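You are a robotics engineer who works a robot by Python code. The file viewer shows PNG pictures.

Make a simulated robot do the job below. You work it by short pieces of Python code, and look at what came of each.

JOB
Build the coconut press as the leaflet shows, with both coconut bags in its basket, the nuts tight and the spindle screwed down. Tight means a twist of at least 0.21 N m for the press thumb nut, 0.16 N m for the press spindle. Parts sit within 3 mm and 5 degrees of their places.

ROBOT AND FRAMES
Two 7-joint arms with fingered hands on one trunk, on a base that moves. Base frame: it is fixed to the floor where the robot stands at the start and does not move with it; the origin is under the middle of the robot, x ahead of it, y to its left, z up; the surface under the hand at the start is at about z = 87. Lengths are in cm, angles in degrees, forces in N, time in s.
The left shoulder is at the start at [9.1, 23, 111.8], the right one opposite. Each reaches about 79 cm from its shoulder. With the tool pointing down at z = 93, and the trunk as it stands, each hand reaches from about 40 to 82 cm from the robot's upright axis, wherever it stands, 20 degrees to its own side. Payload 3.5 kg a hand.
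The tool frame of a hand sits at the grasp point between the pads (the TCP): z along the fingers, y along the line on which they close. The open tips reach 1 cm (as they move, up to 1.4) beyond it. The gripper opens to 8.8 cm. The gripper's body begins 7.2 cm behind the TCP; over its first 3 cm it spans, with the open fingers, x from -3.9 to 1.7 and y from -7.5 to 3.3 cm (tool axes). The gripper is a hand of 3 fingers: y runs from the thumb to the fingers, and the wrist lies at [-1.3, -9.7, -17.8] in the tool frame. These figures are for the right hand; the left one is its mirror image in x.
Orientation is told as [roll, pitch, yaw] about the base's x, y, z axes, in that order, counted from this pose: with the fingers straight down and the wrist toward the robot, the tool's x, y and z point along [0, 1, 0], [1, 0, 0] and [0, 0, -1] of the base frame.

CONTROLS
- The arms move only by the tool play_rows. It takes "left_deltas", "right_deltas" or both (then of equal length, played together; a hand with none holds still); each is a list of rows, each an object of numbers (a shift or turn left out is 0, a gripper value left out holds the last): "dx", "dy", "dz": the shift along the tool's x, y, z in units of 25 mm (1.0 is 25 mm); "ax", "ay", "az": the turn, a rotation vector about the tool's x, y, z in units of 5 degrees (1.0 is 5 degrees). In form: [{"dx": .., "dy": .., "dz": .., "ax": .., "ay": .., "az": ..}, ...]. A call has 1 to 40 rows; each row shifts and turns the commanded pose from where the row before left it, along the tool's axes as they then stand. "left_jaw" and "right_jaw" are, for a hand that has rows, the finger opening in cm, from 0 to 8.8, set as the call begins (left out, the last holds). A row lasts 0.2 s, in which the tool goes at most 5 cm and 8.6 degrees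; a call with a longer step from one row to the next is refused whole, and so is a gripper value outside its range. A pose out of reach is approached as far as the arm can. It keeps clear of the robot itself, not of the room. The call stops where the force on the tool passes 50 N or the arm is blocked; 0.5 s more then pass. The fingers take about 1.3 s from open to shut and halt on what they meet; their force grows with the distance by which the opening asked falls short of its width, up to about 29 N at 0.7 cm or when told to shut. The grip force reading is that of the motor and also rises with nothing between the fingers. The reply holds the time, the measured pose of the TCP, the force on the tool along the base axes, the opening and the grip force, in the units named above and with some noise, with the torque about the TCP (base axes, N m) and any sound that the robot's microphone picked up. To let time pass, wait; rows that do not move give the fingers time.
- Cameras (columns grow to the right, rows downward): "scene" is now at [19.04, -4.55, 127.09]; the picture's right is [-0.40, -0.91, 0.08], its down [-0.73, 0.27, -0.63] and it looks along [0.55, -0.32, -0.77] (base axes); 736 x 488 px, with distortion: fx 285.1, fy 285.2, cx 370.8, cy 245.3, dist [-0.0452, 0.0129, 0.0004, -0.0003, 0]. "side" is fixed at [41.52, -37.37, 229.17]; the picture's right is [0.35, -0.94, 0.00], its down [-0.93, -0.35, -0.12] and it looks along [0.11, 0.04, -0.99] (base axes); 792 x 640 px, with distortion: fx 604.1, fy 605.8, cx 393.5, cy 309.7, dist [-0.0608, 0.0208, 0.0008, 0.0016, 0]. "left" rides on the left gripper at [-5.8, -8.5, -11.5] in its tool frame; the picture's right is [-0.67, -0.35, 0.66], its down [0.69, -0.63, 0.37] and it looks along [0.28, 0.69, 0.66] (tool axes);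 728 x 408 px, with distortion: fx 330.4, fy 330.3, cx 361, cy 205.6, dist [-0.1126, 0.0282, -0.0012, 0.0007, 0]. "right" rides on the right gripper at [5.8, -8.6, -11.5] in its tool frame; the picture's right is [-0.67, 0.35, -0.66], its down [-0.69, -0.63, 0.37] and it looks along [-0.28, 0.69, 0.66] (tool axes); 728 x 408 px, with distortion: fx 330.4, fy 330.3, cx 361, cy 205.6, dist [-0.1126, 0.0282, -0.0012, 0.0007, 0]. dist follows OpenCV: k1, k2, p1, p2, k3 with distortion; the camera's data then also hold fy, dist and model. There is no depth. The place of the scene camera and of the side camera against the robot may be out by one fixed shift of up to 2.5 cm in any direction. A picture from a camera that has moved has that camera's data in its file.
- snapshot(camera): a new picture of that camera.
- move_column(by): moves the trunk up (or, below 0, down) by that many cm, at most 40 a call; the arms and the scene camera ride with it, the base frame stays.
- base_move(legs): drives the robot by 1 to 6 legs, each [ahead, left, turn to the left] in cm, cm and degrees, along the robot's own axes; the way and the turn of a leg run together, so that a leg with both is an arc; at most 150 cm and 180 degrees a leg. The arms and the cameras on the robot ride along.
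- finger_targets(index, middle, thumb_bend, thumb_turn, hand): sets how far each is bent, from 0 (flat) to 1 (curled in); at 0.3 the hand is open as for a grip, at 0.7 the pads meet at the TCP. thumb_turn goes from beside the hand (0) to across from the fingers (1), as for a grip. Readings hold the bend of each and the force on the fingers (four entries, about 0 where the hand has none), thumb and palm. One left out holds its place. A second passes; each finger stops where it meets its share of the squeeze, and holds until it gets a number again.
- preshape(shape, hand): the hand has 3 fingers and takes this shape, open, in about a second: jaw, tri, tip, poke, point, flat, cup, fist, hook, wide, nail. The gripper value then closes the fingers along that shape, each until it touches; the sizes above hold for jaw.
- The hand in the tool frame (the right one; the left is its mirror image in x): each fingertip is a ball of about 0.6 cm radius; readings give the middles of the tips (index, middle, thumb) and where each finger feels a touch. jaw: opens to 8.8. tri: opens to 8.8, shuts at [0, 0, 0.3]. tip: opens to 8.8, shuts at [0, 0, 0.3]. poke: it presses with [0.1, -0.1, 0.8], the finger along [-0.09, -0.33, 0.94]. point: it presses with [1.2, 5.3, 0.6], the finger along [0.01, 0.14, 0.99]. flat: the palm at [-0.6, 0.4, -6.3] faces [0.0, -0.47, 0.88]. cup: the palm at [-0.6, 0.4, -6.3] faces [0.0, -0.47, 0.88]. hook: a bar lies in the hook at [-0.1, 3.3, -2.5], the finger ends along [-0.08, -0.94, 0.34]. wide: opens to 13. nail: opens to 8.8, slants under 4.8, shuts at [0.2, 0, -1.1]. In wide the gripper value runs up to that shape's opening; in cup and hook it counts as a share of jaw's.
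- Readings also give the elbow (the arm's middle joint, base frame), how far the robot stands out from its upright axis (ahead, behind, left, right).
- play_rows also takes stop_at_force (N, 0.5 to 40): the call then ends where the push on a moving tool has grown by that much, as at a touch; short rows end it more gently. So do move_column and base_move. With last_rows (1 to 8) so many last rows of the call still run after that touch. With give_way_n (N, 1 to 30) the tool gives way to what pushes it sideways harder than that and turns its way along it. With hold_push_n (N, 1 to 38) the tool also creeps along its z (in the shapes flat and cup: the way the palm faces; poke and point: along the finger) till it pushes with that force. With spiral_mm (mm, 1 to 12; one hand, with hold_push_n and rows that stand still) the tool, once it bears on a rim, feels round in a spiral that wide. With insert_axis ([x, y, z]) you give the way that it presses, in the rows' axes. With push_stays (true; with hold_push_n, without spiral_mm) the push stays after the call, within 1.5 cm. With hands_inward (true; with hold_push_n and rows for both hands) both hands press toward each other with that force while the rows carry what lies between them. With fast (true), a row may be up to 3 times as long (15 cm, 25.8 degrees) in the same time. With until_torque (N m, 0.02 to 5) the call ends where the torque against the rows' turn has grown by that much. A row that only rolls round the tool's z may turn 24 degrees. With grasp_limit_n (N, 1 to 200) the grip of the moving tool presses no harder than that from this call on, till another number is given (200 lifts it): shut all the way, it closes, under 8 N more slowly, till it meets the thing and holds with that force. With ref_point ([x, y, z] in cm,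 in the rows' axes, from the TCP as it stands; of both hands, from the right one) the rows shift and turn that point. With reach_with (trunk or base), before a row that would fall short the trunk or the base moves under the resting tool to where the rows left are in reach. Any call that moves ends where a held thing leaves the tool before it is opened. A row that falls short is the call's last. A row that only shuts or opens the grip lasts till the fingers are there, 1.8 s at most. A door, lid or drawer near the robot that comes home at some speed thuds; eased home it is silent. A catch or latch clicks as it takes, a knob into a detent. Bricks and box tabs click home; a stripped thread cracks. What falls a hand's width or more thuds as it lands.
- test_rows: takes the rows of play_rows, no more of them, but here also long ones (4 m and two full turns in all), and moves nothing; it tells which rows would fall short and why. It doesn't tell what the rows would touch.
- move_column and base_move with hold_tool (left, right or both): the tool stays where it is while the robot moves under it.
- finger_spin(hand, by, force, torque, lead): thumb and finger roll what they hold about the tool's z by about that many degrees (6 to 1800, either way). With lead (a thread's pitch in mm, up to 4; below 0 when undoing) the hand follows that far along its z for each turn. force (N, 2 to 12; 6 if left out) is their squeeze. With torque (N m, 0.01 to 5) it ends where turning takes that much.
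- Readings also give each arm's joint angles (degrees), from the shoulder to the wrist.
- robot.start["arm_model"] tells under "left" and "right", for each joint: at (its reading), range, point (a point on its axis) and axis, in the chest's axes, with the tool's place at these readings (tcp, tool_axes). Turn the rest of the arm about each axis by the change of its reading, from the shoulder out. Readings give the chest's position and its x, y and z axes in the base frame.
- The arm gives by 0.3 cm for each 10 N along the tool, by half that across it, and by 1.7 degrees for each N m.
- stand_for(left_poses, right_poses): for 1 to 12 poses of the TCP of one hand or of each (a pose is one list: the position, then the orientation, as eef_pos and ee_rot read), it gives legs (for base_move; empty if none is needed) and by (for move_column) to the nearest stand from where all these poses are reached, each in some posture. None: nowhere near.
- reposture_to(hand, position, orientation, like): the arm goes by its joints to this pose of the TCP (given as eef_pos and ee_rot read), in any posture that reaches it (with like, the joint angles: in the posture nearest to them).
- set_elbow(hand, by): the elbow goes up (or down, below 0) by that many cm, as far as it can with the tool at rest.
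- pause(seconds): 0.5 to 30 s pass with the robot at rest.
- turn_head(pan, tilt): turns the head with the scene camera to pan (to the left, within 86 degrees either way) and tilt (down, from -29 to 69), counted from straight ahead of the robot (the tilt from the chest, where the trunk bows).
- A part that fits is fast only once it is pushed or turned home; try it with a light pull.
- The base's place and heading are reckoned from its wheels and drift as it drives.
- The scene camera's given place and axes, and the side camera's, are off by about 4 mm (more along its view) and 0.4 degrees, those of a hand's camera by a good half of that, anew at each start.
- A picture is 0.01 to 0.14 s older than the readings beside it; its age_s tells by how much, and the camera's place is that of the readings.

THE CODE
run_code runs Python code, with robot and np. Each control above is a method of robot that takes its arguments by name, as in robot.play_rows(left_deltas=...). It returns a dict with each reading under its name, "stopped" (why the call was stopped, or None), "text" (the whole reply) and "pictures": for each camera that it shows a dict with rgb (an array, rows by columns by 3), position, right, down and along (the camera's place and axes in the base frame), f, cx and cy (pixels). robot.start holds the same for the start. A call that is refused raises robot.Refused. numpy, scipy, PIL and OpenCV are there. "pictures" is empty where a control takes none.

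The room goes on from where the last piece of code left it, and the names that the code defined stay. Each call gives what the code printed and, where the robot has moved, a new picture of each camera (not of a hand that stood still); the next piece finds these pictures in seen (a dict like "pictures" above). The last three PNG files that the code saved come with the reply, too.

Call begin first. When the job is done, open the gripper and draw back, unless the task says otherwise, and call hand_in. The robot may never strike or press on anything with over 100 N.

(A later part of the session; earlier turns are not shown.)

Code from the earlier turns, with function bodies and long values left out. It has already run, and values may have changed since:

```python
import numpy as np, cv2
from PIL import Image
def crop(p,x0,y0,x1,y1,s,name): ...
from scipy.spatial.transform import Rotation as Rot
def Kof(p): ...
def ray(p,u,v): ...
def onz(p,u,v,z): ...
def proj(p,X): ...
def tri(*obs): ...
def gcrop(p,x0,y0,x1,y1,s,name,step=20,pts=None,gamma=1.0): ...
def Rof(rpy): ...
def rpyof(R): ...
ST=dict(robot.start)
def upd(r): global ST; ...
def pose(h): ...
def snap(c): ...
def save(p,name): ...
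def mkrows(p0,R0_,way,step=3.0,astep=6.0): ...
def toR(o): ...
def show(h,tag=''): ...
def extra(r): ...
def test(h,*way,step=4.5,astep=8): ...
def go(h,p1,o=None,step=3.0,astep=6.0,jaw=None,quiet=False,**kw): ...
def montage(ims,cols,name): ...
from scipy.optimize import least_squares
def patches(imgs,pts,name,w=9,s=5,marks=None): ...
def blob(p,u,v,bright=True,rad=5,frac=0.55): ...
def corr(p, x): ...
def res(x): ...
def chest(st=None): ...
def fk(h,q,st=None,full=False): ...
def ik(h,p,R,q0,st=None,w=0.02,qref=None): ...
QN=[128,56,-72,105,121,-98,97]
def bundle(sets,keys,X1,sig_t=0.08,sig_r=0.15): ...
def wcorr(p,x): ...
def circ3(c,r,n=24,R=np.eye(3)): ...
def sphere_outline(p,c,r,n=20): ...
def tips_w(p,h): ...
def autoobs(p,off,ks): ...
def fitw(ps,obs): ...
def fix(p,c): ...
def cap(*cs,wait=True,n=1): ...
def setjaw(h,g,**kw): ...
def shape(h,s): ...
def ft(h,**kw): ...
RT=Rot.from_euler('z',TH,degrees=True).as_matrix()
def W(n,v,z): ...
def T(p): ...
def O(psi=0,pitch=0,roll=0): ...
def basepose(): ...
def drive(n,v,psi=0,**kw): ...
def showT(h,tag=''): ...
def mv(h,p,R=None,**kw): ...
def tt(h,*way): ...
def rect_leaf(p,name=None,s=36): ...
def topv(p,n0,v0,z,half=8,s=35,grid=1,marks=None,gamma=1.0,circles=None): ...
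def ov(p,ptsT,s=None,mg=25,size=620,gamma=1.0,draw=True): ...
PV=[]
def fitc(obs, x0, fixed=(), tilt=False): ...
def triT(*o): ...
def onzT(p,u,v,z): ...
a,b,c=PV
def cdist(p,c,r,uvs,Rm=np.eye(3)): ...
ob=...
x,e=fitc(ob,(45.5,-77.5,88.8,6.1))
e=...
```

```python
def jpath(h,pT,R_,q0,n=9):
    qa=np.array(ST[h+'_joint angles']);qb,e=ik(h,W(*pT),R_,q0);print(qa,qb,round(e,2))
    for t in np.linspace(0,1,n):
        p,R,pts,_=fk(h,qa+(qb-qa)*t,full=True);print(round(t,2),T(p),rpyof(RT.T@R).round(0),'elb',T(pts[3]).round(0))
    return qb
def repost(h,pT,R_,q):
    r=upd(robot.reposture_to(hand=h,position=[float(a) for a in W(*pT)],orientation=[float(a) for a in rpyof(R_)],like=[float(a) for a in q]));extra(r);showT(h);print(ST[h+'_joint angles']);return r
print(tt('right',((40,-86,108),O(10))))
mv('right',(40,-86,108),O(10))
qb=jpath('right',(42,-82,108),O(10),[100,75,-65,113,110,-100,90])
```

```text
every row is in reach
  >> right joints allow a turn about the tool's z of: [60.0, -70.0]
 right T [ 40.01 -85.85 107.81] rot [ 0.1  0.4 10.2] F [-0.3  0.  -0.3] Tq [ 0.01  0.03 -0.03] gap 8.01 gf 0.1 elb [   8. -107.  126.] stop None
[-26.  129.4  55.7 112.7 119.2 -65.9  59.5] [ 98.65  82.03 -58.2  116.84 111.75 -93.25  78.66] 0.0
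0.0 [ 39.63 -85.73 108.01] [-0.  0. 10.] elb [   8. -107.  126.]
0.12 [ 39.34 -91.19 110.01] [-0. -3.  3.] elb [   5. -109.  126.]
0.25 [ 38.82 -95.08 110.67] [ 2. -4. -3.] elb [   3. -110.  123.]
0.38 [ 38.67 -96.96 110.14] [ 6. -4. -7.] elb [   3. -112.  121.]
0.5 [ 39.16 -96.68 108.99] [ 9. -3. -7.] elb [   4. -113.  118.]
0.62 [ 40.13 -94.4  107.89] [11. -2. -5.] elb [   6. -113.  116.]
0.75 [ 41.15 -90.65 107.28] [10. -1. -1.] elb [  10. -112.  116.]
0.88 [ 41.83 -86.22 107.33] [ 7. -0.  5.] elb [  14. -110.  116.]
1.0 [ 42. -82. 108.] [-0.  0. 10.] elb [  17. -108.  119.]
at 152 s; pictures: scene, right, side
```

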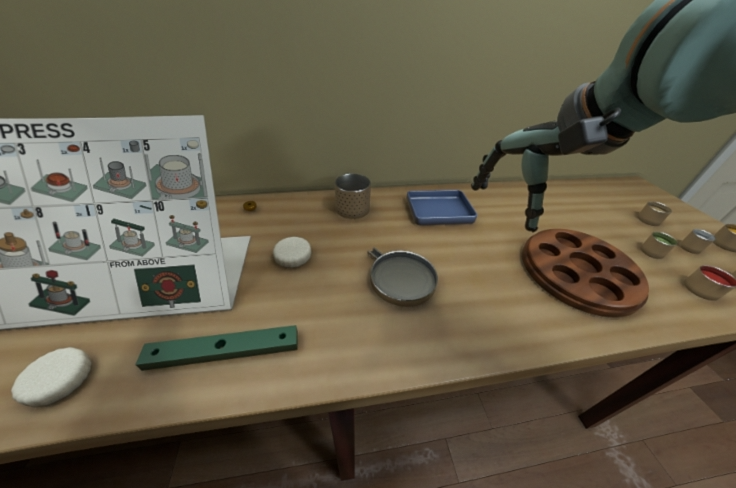

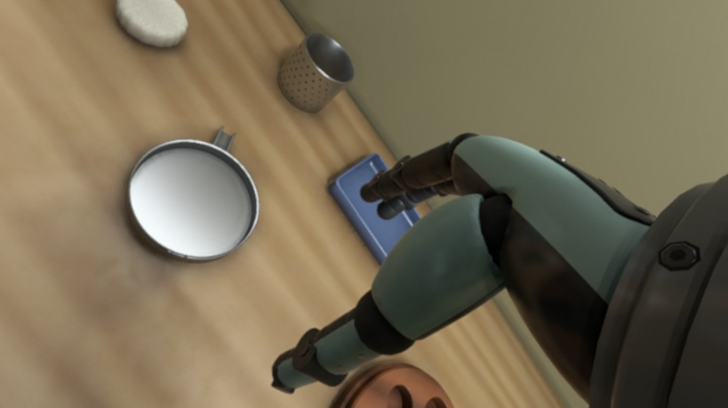

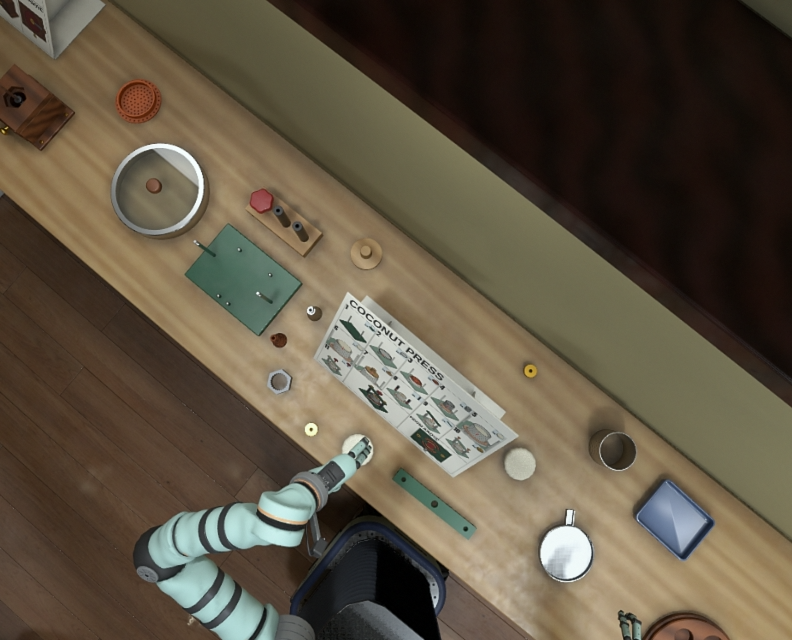

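```python
repost('right',(42,-82,108),O(10),qb)
def perr(h,pT,R_):
    p,R=pose(h);return np.array(pT)-T(p),Rot.from_matrix(RT.T@R_@R.T@RT).as_rotvec(degrees=True)
def fine(h,pT,R_=None,tol=0.06,atol=0.35,n=3,**kw):
    if R_ is None:R_=pose(h)[1]
    r=go(h,W(*pT),R_,quiet=True,**kw);kw.pop('jaw',None)
    for i in range(n):
        if r['stopped']:break
        e,a=perr(h,pT,R_)
        if np.linalg.norm(e)<tol and np.linalg.norm(a)<atol:break
        r=go(h,W(*pT),R_,quiet=True,**kw)
    showT(h);return r
def extra(r):
    ls=[l for l in r['text'].split('\n') if not l.startswith(('left_','right_','time','trunk travel','robot x','stands out','chest','head pan','left joints allow','right joints allow'))]
    if ls: print('  >>',' | '.join(ls))
def rel(h,d,step=0.3,**kw):
    # shift in table axes, orientation kept
    p,R=pose(h);rows=mkrows(p,R,[(p+W(*d),R)],step,6)
    assert len(rows)<=40
    r=upd(robot.play_rows(**{h+'_deltas':rows},**kw));extra(r);showT(h);return r
def tipsT(h):
    p,R=pose(h);return T(p+np.array(ST[h+'_fingertips'])@R.T)
fine('right',(36,-72,90),O(0),jaw=1.5)
print(ST['right_joint angles'],tipsT('right'))
r=rel('right',(0,0,-3),step=0.1,stop_at_force=3)
print(r['text']);print(tipsT('right'))
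r=rel('right',(0,0,3),step=1)
```

```text
right T [ 41.95 -82.02 108.02] rot [-0.1 -0.1  9.9] F [ 0.3 -0.3 -0.1] Tq [-0.02 -0.01 -0.03] gap 8.01 gf 0.0 elb [  17. -108.  119.] stop None
[98.0, 82.0, -57.8, 117.8, 111.3, -93.4, 79.4]
 right T [ 36.11 -71.94  90.05] rot [ 0.2 -0.1 -0.2] F [-1.  -0.9 -0.3] Tq [-0.03 -0.02  0.04] gap 1.48 gf 0.0 elb [  25. -102.  111.] stop None
[88.9, 60.2, -76.2, 134.5, 82.0, -104.4, 129.5] [[ 37.39 -71.47  89.68]
 [ 37.58 -72.83  89.71]
 [ 34.68 -71.88  89.73]]
  >> stopped in row 22 (right hand): the force on the tool changed by as much as was asked; the commanded pose now lies on the row's line, as far along as the tool got
 right T [ 36.22 -71.9   87.97] rot [ 0.2 -0.1 -0.2] F [-0.1  0.3  1.1] Tq [-0.01 -0.04  0.  ] gap 1.52 gf 0.0 elb [  25. -102.  110.] stop stopped in row 22 (right hand): the force on the tool changed by as much as was asked; the commanded pose now lies on the row's line, as far along as the tool got
time: 166.4
left_eef_pos: [26.16, -34.65, 117.92]
left_ee_rot: [-0.1, 0.2, -28.9]
left_ft_force: [0.3, -0.8, 0.7]
left_ft_torque: [-0.02, 0.01, -0.05]
left_finger_gap: 8.75
left_finger_force: 0.1
left_shape: jaw
left_bend: [0.3, 0.3, 0.3, 0.97]
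left_finger forces: [0.1, 0.1, 0.0, 0.0, 0.0, 0.0]
left_fingertips: [[-0.49, 4.91, 0.17], [0.92, 5.04, 0.36], [0.04, -4.94, 0.07]]
left_joint angles: [119.3, 108.4, -70.7, 110.0, 136.6, -98.9, 52.9]
left_elbow: [1.34, -9.94, 122.05]
right_eef_pos: [11.95, -79.62, 87.97]
right_ee_rot: [0.2, -0.1, -18.4]
right_ft_force: [0.0, 0.3, 1.1]
right_ft_torque: [-0.02, -0.04, 0.0]
right_finger_gap: 1.52
right_finger_force: 0.0
right_shape: jaw
right_bend: [0.63, 0.63, 0.63, 1.0]
right_finger forces: [0.9, 0.0, 0.0, 0.0, 0.7, 0.1]
right_fingertips: [[0.48, 1.28, 0.37], [-0.88, 1.48, 0.34], [0.08, -1.4, 0.17]]
right_touch: [[0.78, 1.39, 1.01], -, [0.32, -1.7, 1.01]]
right_joint angles: [86.3, 58.9, -77.5, 133.8, 77.9, -103.8, 129.8]
right_elbow: [-8.33, -104.35, 110.27]
right joints allow a turn about the tool's z of: [30.0, -170.0]
trunk travel left (down, up): [-17.9, 27.6]
robot x, y, heading: [-27.34, -54.45, -18.9]
stands out: [50.7, 26.4, 58.6, 47.4]
chest position: [-23.94, -55.75, 109.96]
chest axes: [[0.9274, -0.3148, -0.2022], [0.3213, 0.947, -0.0009], [0.1917, -0.0642, 0.9793]]
head pan, tilt: [-10.0, 30.0]
stopped in row 22 (right hand): the force on the tool changed by as much as was asked; the commanded pose now lies on the row's line, as far along as the tool got
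[[ 37.5  -71.43  87.6 ]
 [ 37.7  -72.79  87.63]
 [ 34.82 -71.82  87.8 ]]
 right T [ 36.   -71.9   90.94] rot [ 0.2 -0.1 -0.2] F [0.  0.2 0.3] Tq [-0.01  0.01  0.  ] gap 1.52 gf 0.1 elb [  25. -102.  112.] stop None
at 167 s; pictures: scene, right, side
```

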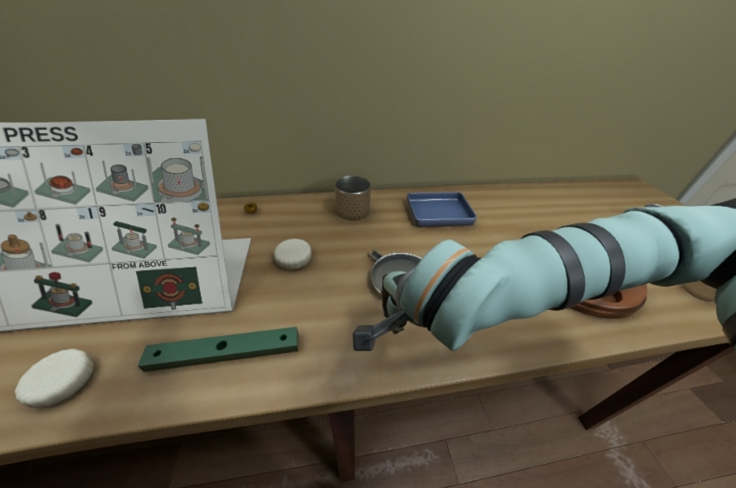

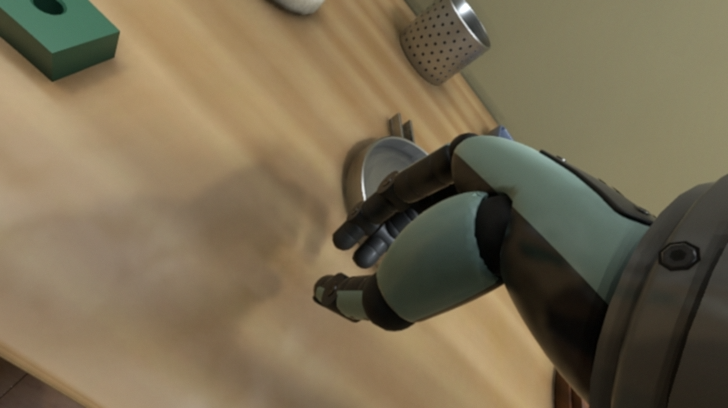

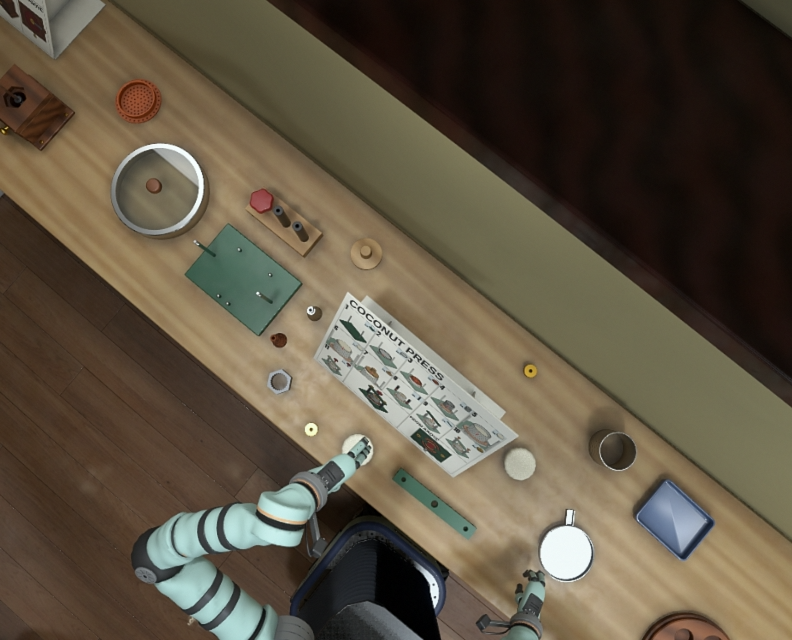

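```python
ZT=86.97
def pol(c,r,ang): return np.array([c[0]+r*np.cos(np.radians(ang)),c[1]+r*np.sin(np.radians(ang))])
PANC=np.array([46.5,-76.72])
g=pol(PANC,6.0,135)
print(tt('right',((36,-72,94),O(0)),((*g,93),O(-45,-12)),((*g,88.3),O(-45,-12))))
mv('right',(36,-72,94),O(0))
fine('right',(*g,92),O(-45,-12),jaw=1.5)
p=cap('right');print(ST['right_joint angles'])
Image.fromarray(topv(p,*PANC,88.8,half=10,s=40,circles=[(*PANC,6.05)])).save('a.png')
```

```text
every row is in reach
 right T [ 36.13 -72.07  94.05] rot [0.2 0.  0.4] F [-0.3  0.1 -0.5] Tq [-0.    0.01  0.01] gap 1.52 gf 0.1 elb [  24. -102.  114.] stop None
 right T [ 42.24 -72.29  91.99] rot [  0.1 -12.3 -45.1] F [ 0.9 -0.4  0.1] Tq [0.   0.03 0.01] gap 1.51 gf 0.0 elb [ 25. -81. 129.] stop None
[139.7, 29.4, -129.4, 112.4, 108.1, -86.8, 172.9]
at 172 s; pictures: scene, right, side, a.png
```

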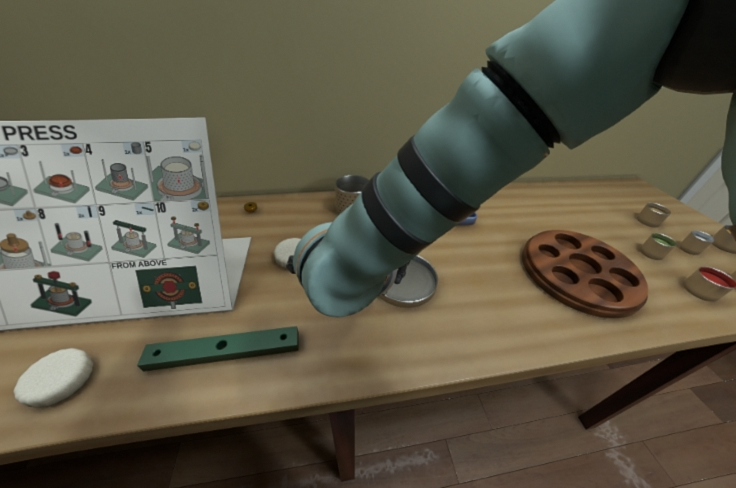

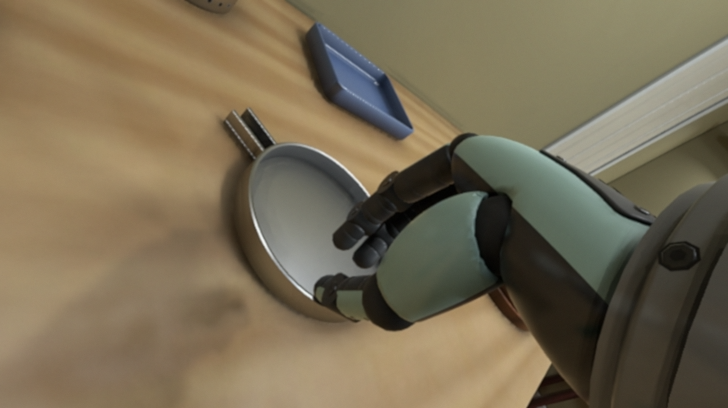

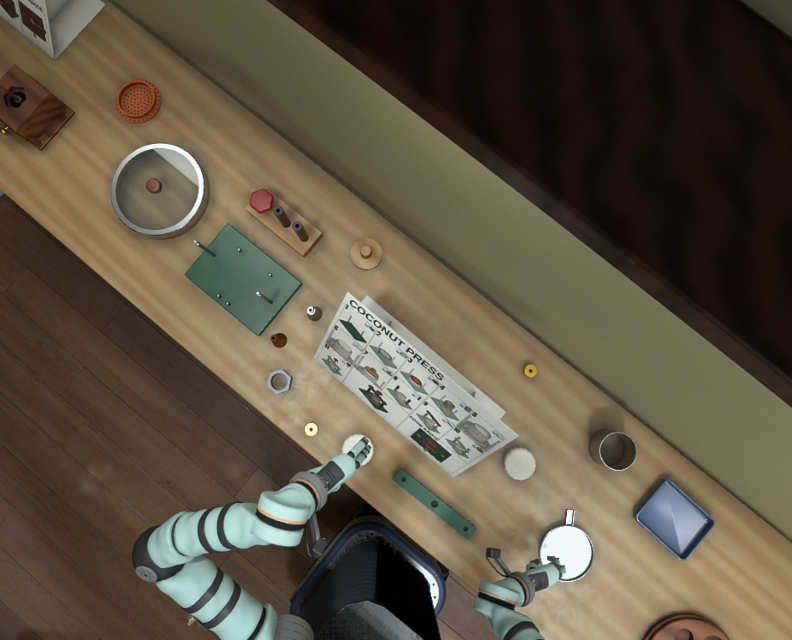

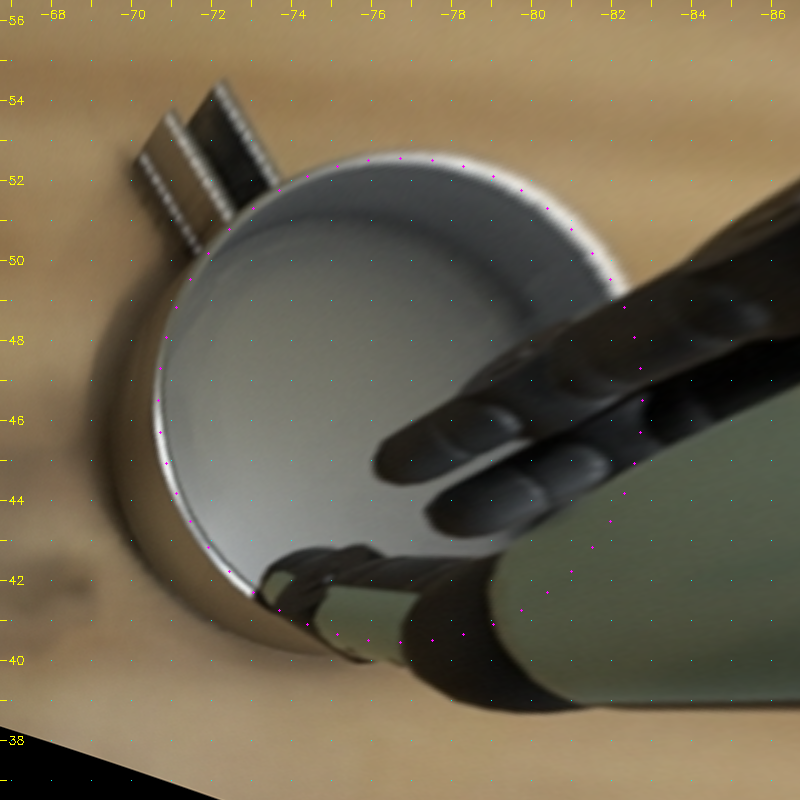

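```python
def fingers(h):
    s=ST;print('   gap',s[h+'_finger_gap'],'gf',s[h+'_finger_force'],'ff',s[h+'_finger forces'],'tips',s[h+'_fingertips'],'touch',s.get(h+'_touch'))
_upd=upd
def upd(r):
    if 'time' in r:
        for h in('left','right'): ST.pop(h+'_touch',None)
    return _upd(r)
def meanF(h,t=1.0):
    r=upd(robot.pause(seconds=t));return T(ST[h+'_ft_force']),T(ST[h+'_ft_torque'])
g=pol(PANC,6.0,140)
fine('right',(*g,90.5),O(-40,-12))
print('free',meanF('right'))
fine('right',(*g,88.4),O(-40,-12),step=0.3,stop_at_force=3,n=1)
fingers('right')
setjaw('right',0);showT('right');fingers('right')
print(meanF('right'))
pa=cap('right')
rel('right',(0,0,1.5),step=0.3);fingers('right');print(meanF('right'))
pb,ps=cap('right','scene')
montage([pa,pb],1,'a.png')
```

```text
right T [ 41.7  -73.02  90.4 ] rot [ -0.  -12.1 -39.8] F [ 0.   0.  -0.4] Tq [ 0.01  0.01 -0.01] gap 1.51 gf 0.1 elb [ 25. -81. 129.] stop None
free (array([-1.27, -0.31, -1.  ]), array([-0.02, -0.01,  0.04]))
 right T [ 41.83 -72.84  88.33] rot [ -0.  -12.1 -39.8] F [ 0.6  0.2 -0.1] Tq [ 0.03 -0.02 -0.02] gap 1.51 gf 0.1 elb [ 24. -76. 130.] stop None
   gap 1.51 gf 0.1 ff [0.1, 0.0, 0.1, 0.0, 0.0, 0.1] tips [[0.48, 1.28, 0.37], [-0.88, 1.48, 0.34], [0.08, -1.4, 0.17]] touch None
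 right T [ 41.84 -72.82  88.4 ] rot [  0.  -12.  -39.9] F [ 0.6 -0.5  0.4] Tq [ 0.01  0.03 -0.01] gap 0.0 gf 28.8 elb [ 24. -76. 130.] stop None
   gap 0.0 gf 28.8 ff [12.7, 4.1, 0.0, 0.0, 17.2, 0.0] tips [[0.62, 0.17, 0.35], [-0.94, 0.4, 0.17], [0.0, -0.73, 0.26]] touch [[0.54, -0.13, 0.13], [-0.98, -0.01, 0.05], [0.0, -0.43, 0.3]]
(array([-0.41,  0.29, -0.5 ]), array([-0.02, -0.02, -0.05]))
 right T [ 41.81 -72.89  89.92] rot [  0.  -11.8 -39.9] F [-1.2  0.4 -2. ] Tq [0.05 0.07 0.02] gap 0.0 gf 29.2 elb [ 23. -78. 131.] stop None
   gap 0.0 gf 29.2 ff [19.4, 10.9, 0.0, 0.0, 29.7, 0.0] tips [[0.42, 0.28, 0.38], [-0.96, 0.35, 0.34], [0.01, -0.59, 0.26]] touch [[0.53, 0.18, 0.11], [-1.11, 0.08, 0.21], [0.03, -0.27, 0.3]]
(array([ 0.57, -0.76, -1.9 ]), array([ 0.06,  0.05, -0.01]))
at 184 s; pictures: scene, right, side, a.png
```

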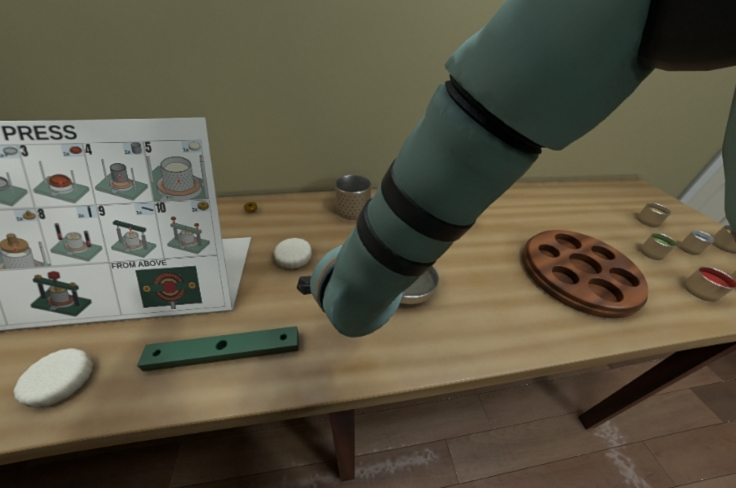

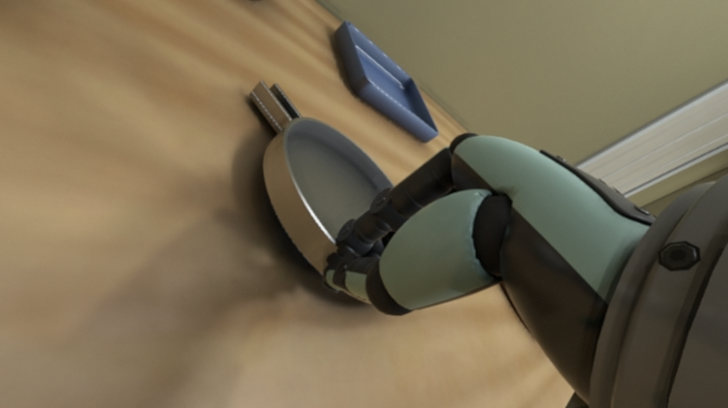

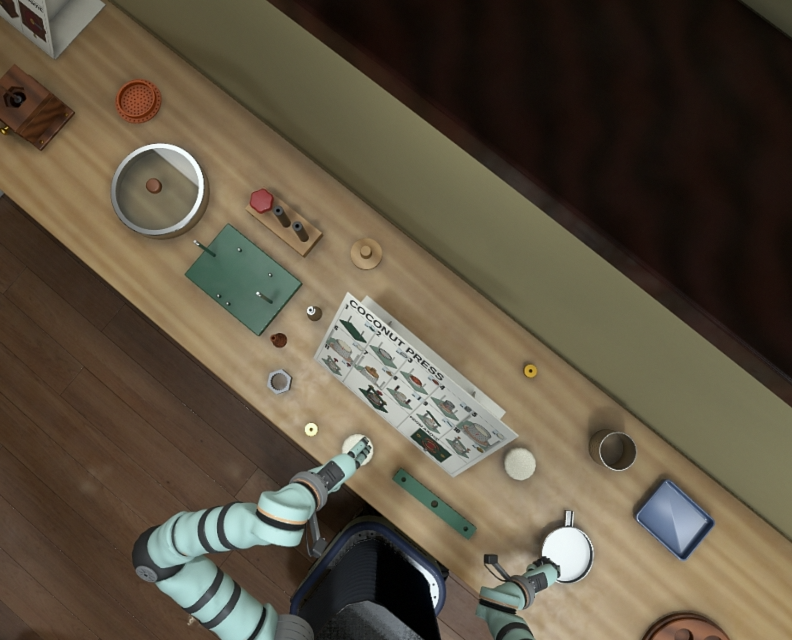

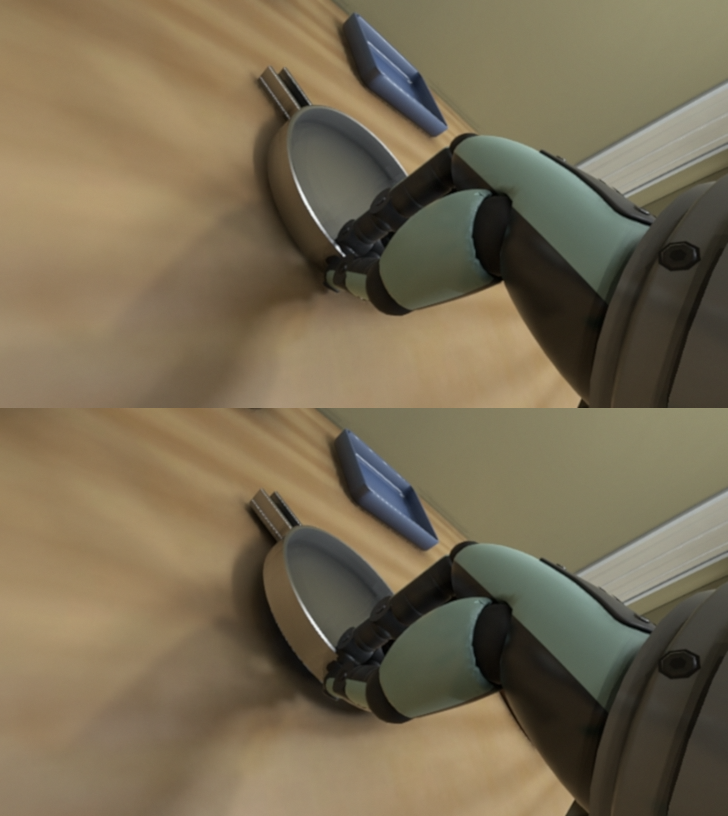

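```python
rel('right',(0,0,2.0),step=0.3);fingers('right');print(meanF('right',2))
pc=cap('right')
montage([gcrop(q,230,50,430,300,3.6,None) for q in (pb,pc)],2,'a.png')
```

```text
right T [ 41.98 -72.98  91.83] rot [ -0.1 -11.7 -39.8] F [ 1.5  0.1 -1.8] Tq [0.11 0.11 0.  ] gap 0.0 gf 29.1 elb [ 23. -79. 132.] stop None
   gap 0.0 gf 29.1 ff [20.0, 10.9, 0.0, 0.0, 30.3, 0.0] tips [[0.42, 0.28, 0.38], [-0.87, 0.34, 0.28], [0.01, -0.59, 0.26]] touch [[0.45, 0.11, 0.0], [-0.8, 0.09, 0.24], [-0.02, -0.29, 0.31]]
(array([-0.41, -0.35, -2.5 ]), array([0.13, 0.08, 0.  ]))
at 188 s; pictures: scene, right, side, a.png
```

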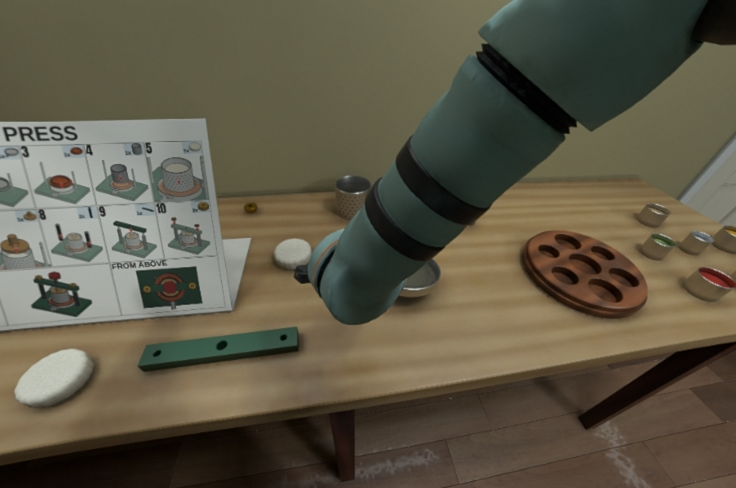

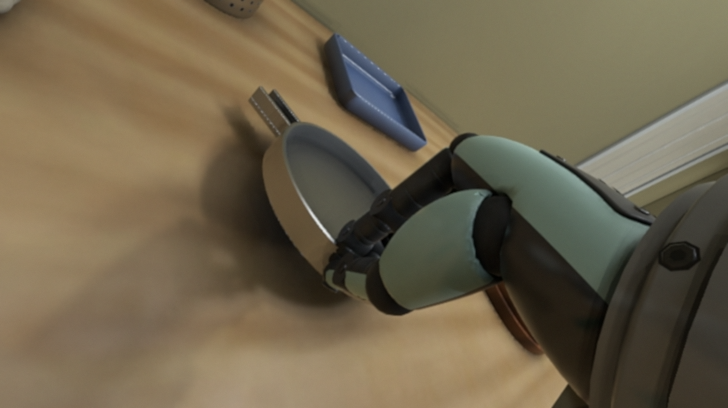

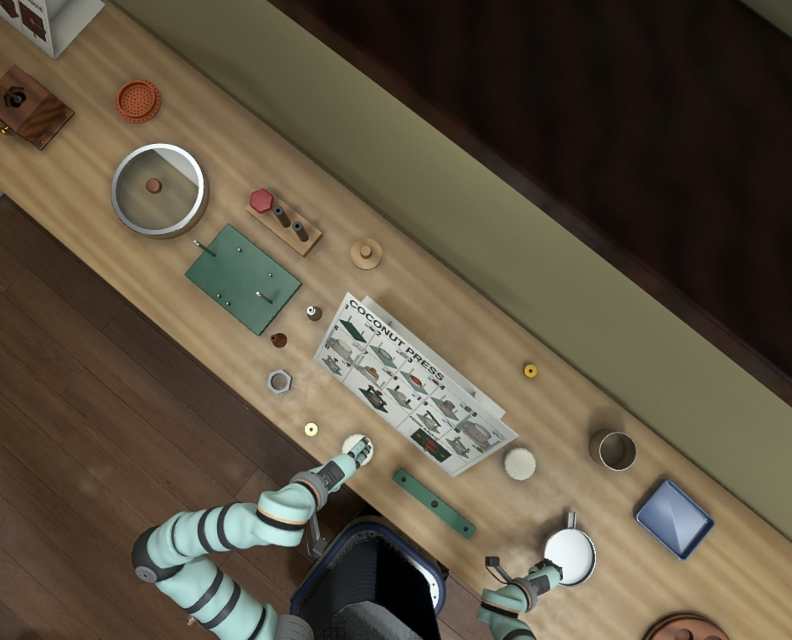

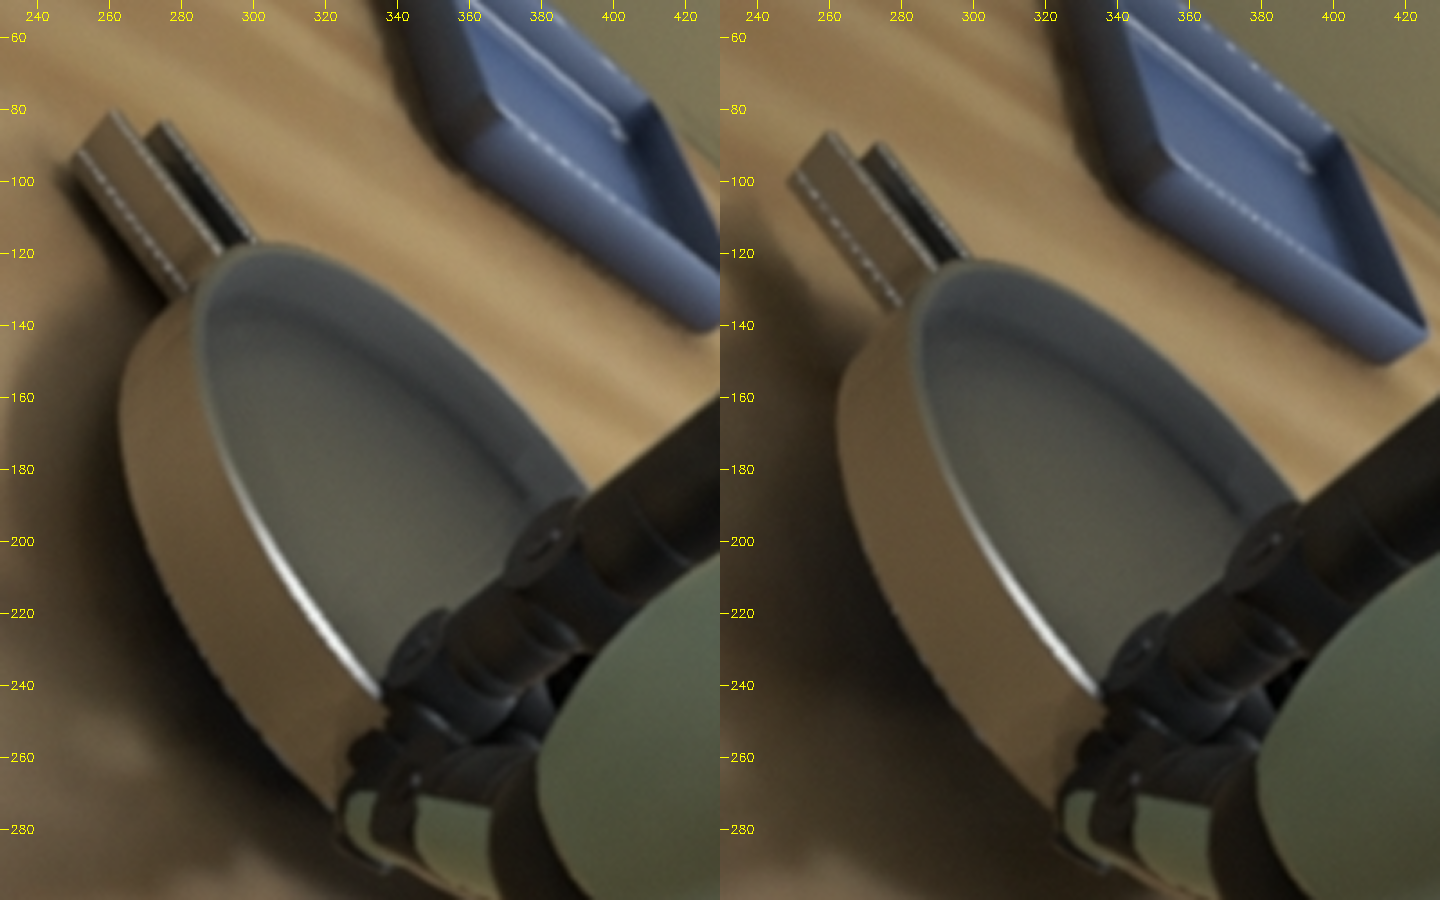

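```python
for q,pts in ((pb,[(305,118.5),(285,142),(300,192),(320,224),(333,241),(350,142),(380,173)]),(pc,[(304,123),(284,146),(300,195),(320,226),(333,241.5),(350,145.5),(380,177)])):
    print(fitc([(q,pts)],(46.5,-76.7,90,6.05,-5,5),fixed=(3,),tilt=True))
upd(robot.pause(seconds=5));pd_=cap('right')
def shiftof(a,b,box):
    x0,y0,x1,y1=box;A=a['rgb'][y0:y1,x0:x1].astype(np.float32).mean(2);B=b['rgb'][y0:y1,x0:x1].astype(np.float32).mean(2)
    w=np.eye(2,3,dtype=np.float32)
    try: cc,w=cv2.findTransformECC(A,B,w,cv2.MOTION_TRANSLATION,(3,100,1e-5),None,3);return w[:,2],round(cc,3)
    except Exception as e: return None
print(shiftof(pc,pd_,(245,80,320,150)))
way=[((*pol(PANC,6.0,180+ps),92.5),O(ps,-20)) for ps in range(-40,71,10)]
print(tt('right',*way))
```

```text
(array([ 46.45, -76.65,  89.37,   6.05,   5.59,   5.85]), 0.0893211179673965)
(array([ 47.21, -77.25,  90.72,   6.05,   4.5 ,   6.09]), 0.16639966917476967)
(array([3.21, 2.97], dtype=float32), 0.987)
right hand would fall short: row 3, 4, 5, 6, 7 (row 3: joint 3, 7 at its end (1 is at the shoulder); short by 0.6 cm and 5.0 degrees; another posture of the arm reaches the last pose; with reach_with the robot looks for a place from which the rows are in reach)
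at 193 s; pictures: scene, side
```

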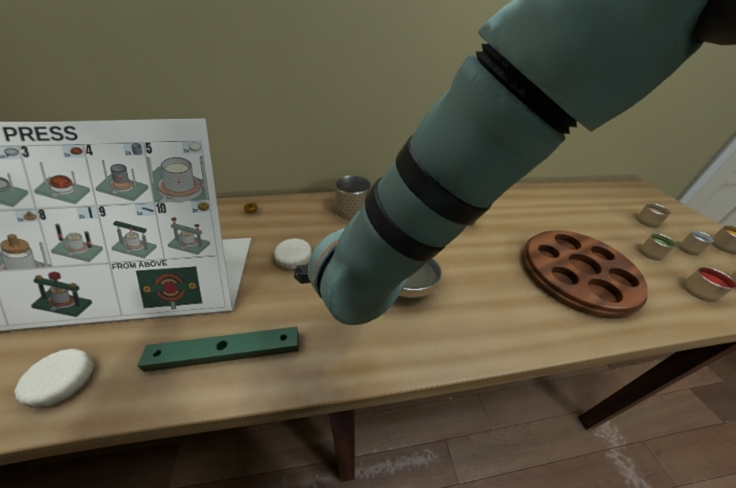

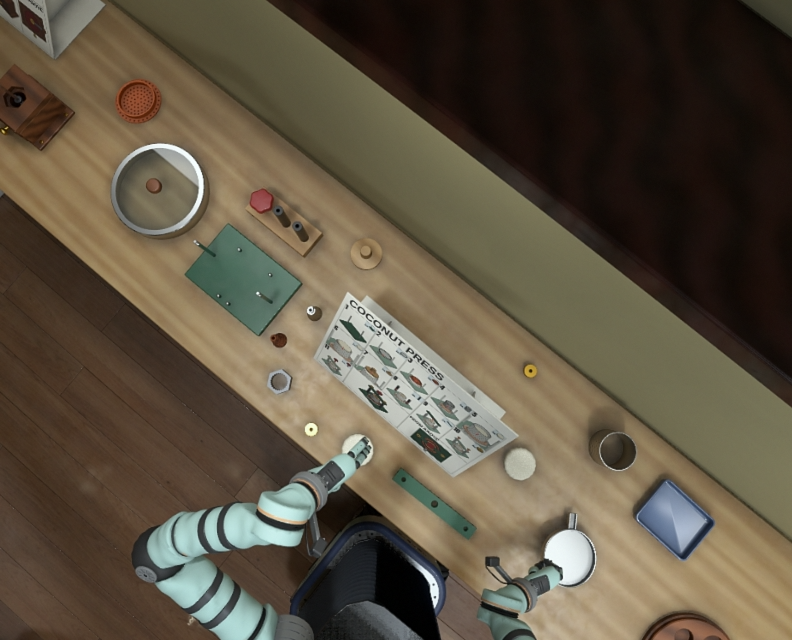

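```python
def path(h,way,step=3.0,astep=6.0,**kw):
    p,R=pose(h);rows=mkrows(p,R,[(W(*w[0]),w[1]) for w in way],step,astep)
    while rows:
        r=upd(robot.play_rows(**{h+'_deltas':rows[:40]},**kw));extra(r);rows=rows[40:]
        if r['stopped']:break
    showT(h);return r
way=[((*pol(PANC,6.0,180+ps),92.5),O(ps,-12)) for ps in range(-30,71,10)]
t=tt('right',*way);print(t)
if t.startswith('every'):
    path('right',way,astep=5);fingers('right');print(ST['right_joint angles'])
    seq=[cap('right')]
    for i in range(2):
        upd(robot.pause(seconds=4.5));seq.append(cap('right'));fingers('right')
    montage([gcrop(q,230,60,430,310,2.4,None) for q in [pa,pc,pd_]+seq],3,'a.png')
```

```text
every row is in reach
 right T [ 44.26 -82.34  92.44] rot [  0.  -12.2  69.6] F [-0.2  0.6 -2.9] Tq [-0.16  0.05  0.03] gap 0.0 gf 28.5 elb [  18. -105.  123.] stop None
   gap 0.0 gf 28.5 ff [19.5, 11.1, 0.1, 0.0, 30.2, 0.0] tips [[0.42, 0.28, 0.38], [-0.95, 0.41, 0.17], [0.01, -0.59, 0.26]] touch [[0.54, 0.19, -0.11], [-0.86, 0.11, 0.06], [0.02, -0.25, 0.35]]
[124.4, 76.0, -133.9, 100.3, -8.3, 36.7, 78.7]
   gap 0.0 gf 29.3 ff [18.6, 12.7, 0.0, 0.0, 30.8, 0.1] tips [[0.42, 0.28, 0.38], [-0.95, 0.41, 0.17], [0.0, -0.54, 0.22]] touch [[0.56, 0.2, -0.11], [-0.85, 0.09, 0.12], [0.03, -0.31, 0.26]]
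   gap 0.0 gf 28.5 ff [18.7, 12.3, 0.0, 0.0, 30.5, 0.0] tips [[0.42, 0.28, 0.38], [-0.95, 0.41, 0.17], [0.0, -0.54, 0.22]] touch [[0.56, 0.17, 0.0], [-0.89, 0.02, 0.08], [-0.06, -0.32, 0.28]]
at 209 s; pictures: scene, right, side, a.png
```

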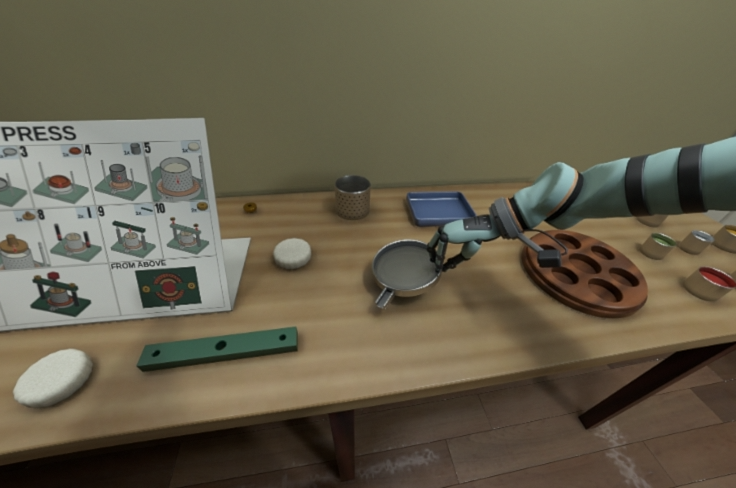

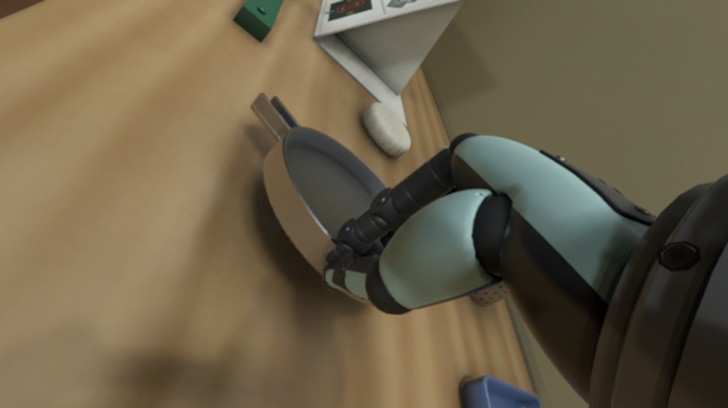

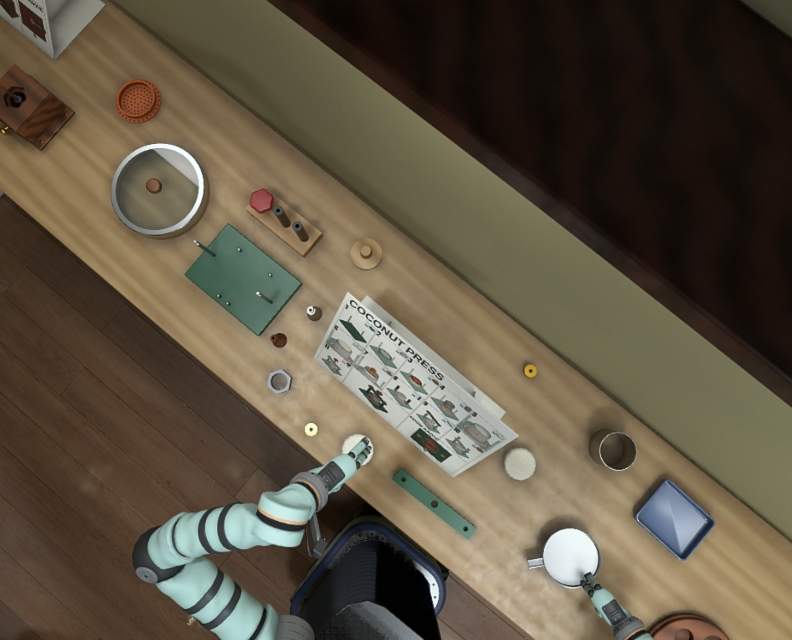

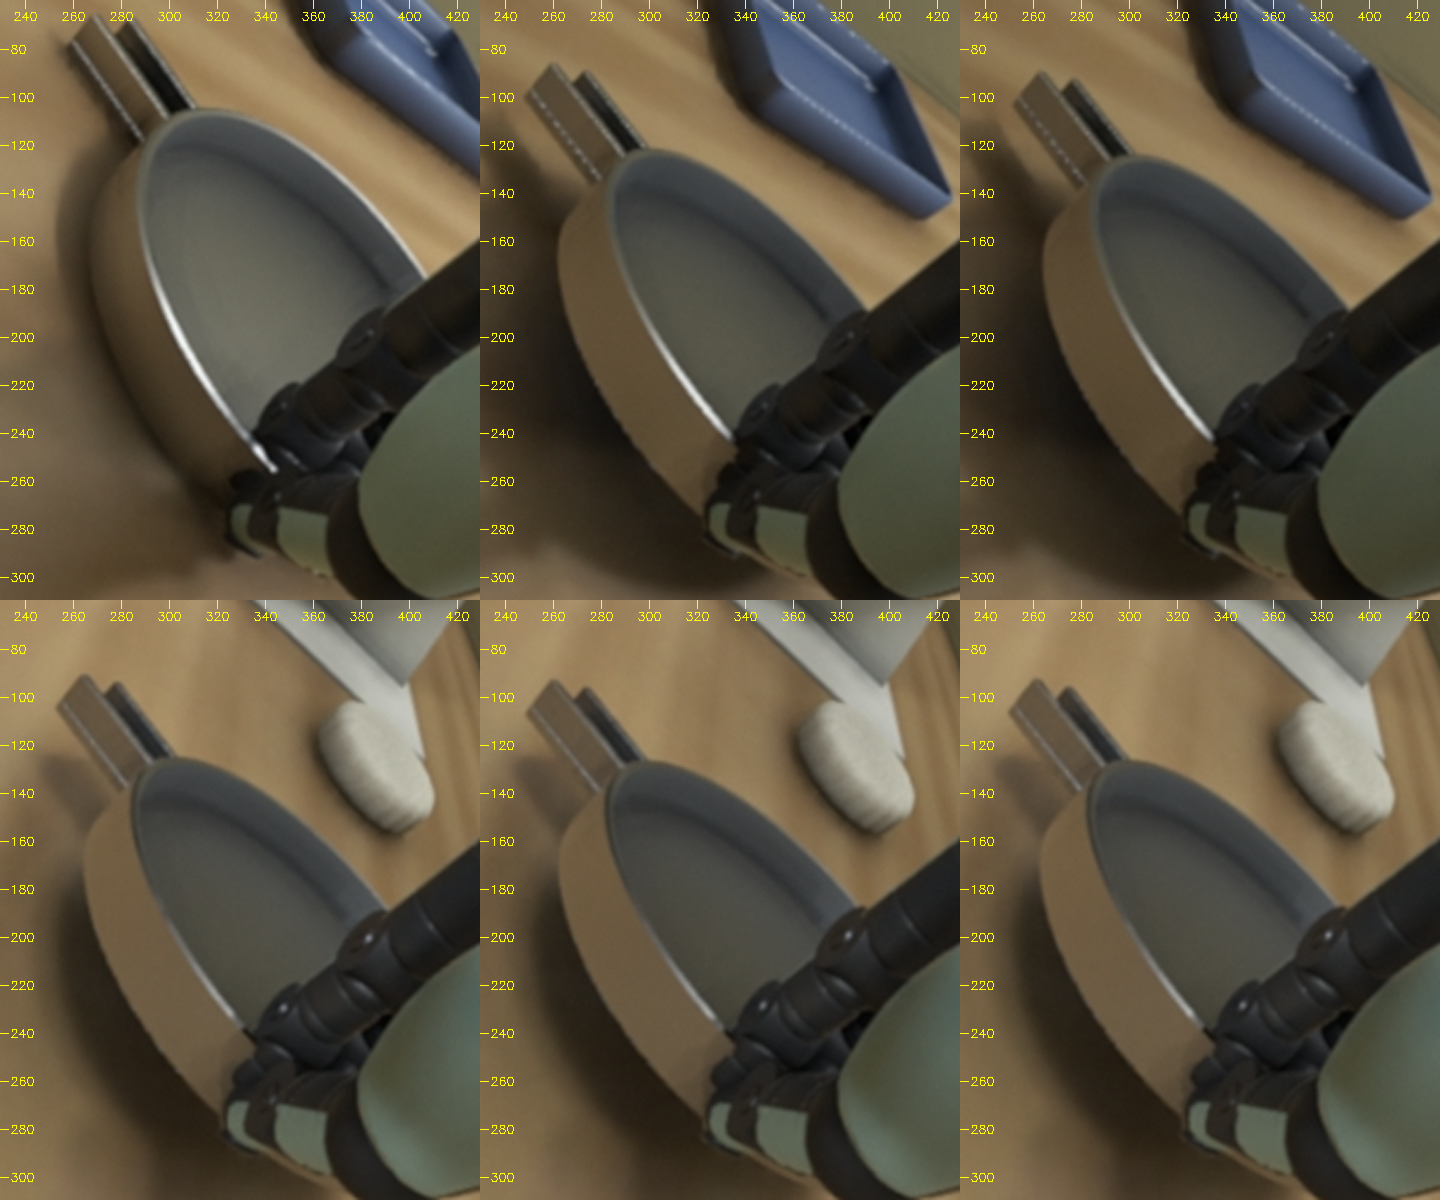

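```python
z=T(pose('right')[0])[2]
rel('right',(0,0,90.3-z),step=0.3,stop_at_force=6)
z=T(pose('right')[0])[2]
rel('right',(0,0,88.35-z),step=0.1,stop_at_force=6);fingers('right');print(meanF('right'))
q=cap('right');save(q,'a.png')
```

```text
right T [ 44.28 -82.46  90.29] rot [  0.  -12.1  69.6] F [ 0.3 -0.2 -3. ] Tq [-0.12  0.02  0.  ] gap 0.0 gf 29.1 elb [  19. -106.  122.] stop None
 right T [ 44.29 -82.33  88.43] rot [ -0.1 -12.3  69.4] F [ 1.6 -0.2 -1.2] Tq [-0.03  0.02  0.  ] gap 0.0 gf 29.1 elb [  19. -106.  120.] stop None
   gap 0.0 gf 29.1 ff [16.9, 10.3, 0.0, 0.0, 27.2, 0.1] tips [[0.42, 0.28, 0.38], [-0.95, 0.41, 0.17], [0.13, -0.57, 0.13]] touch [[0.61, 0.13, 0.25], [-0.94, 0.11, 0.09], [-0.01, -0.18, 0.29]]
(array([ 1.26, -0.01, -0.2 ]), array([ 0.01,  0.01, -0.03]))
at 217 s; pictures: scene, right, side, a.png
```

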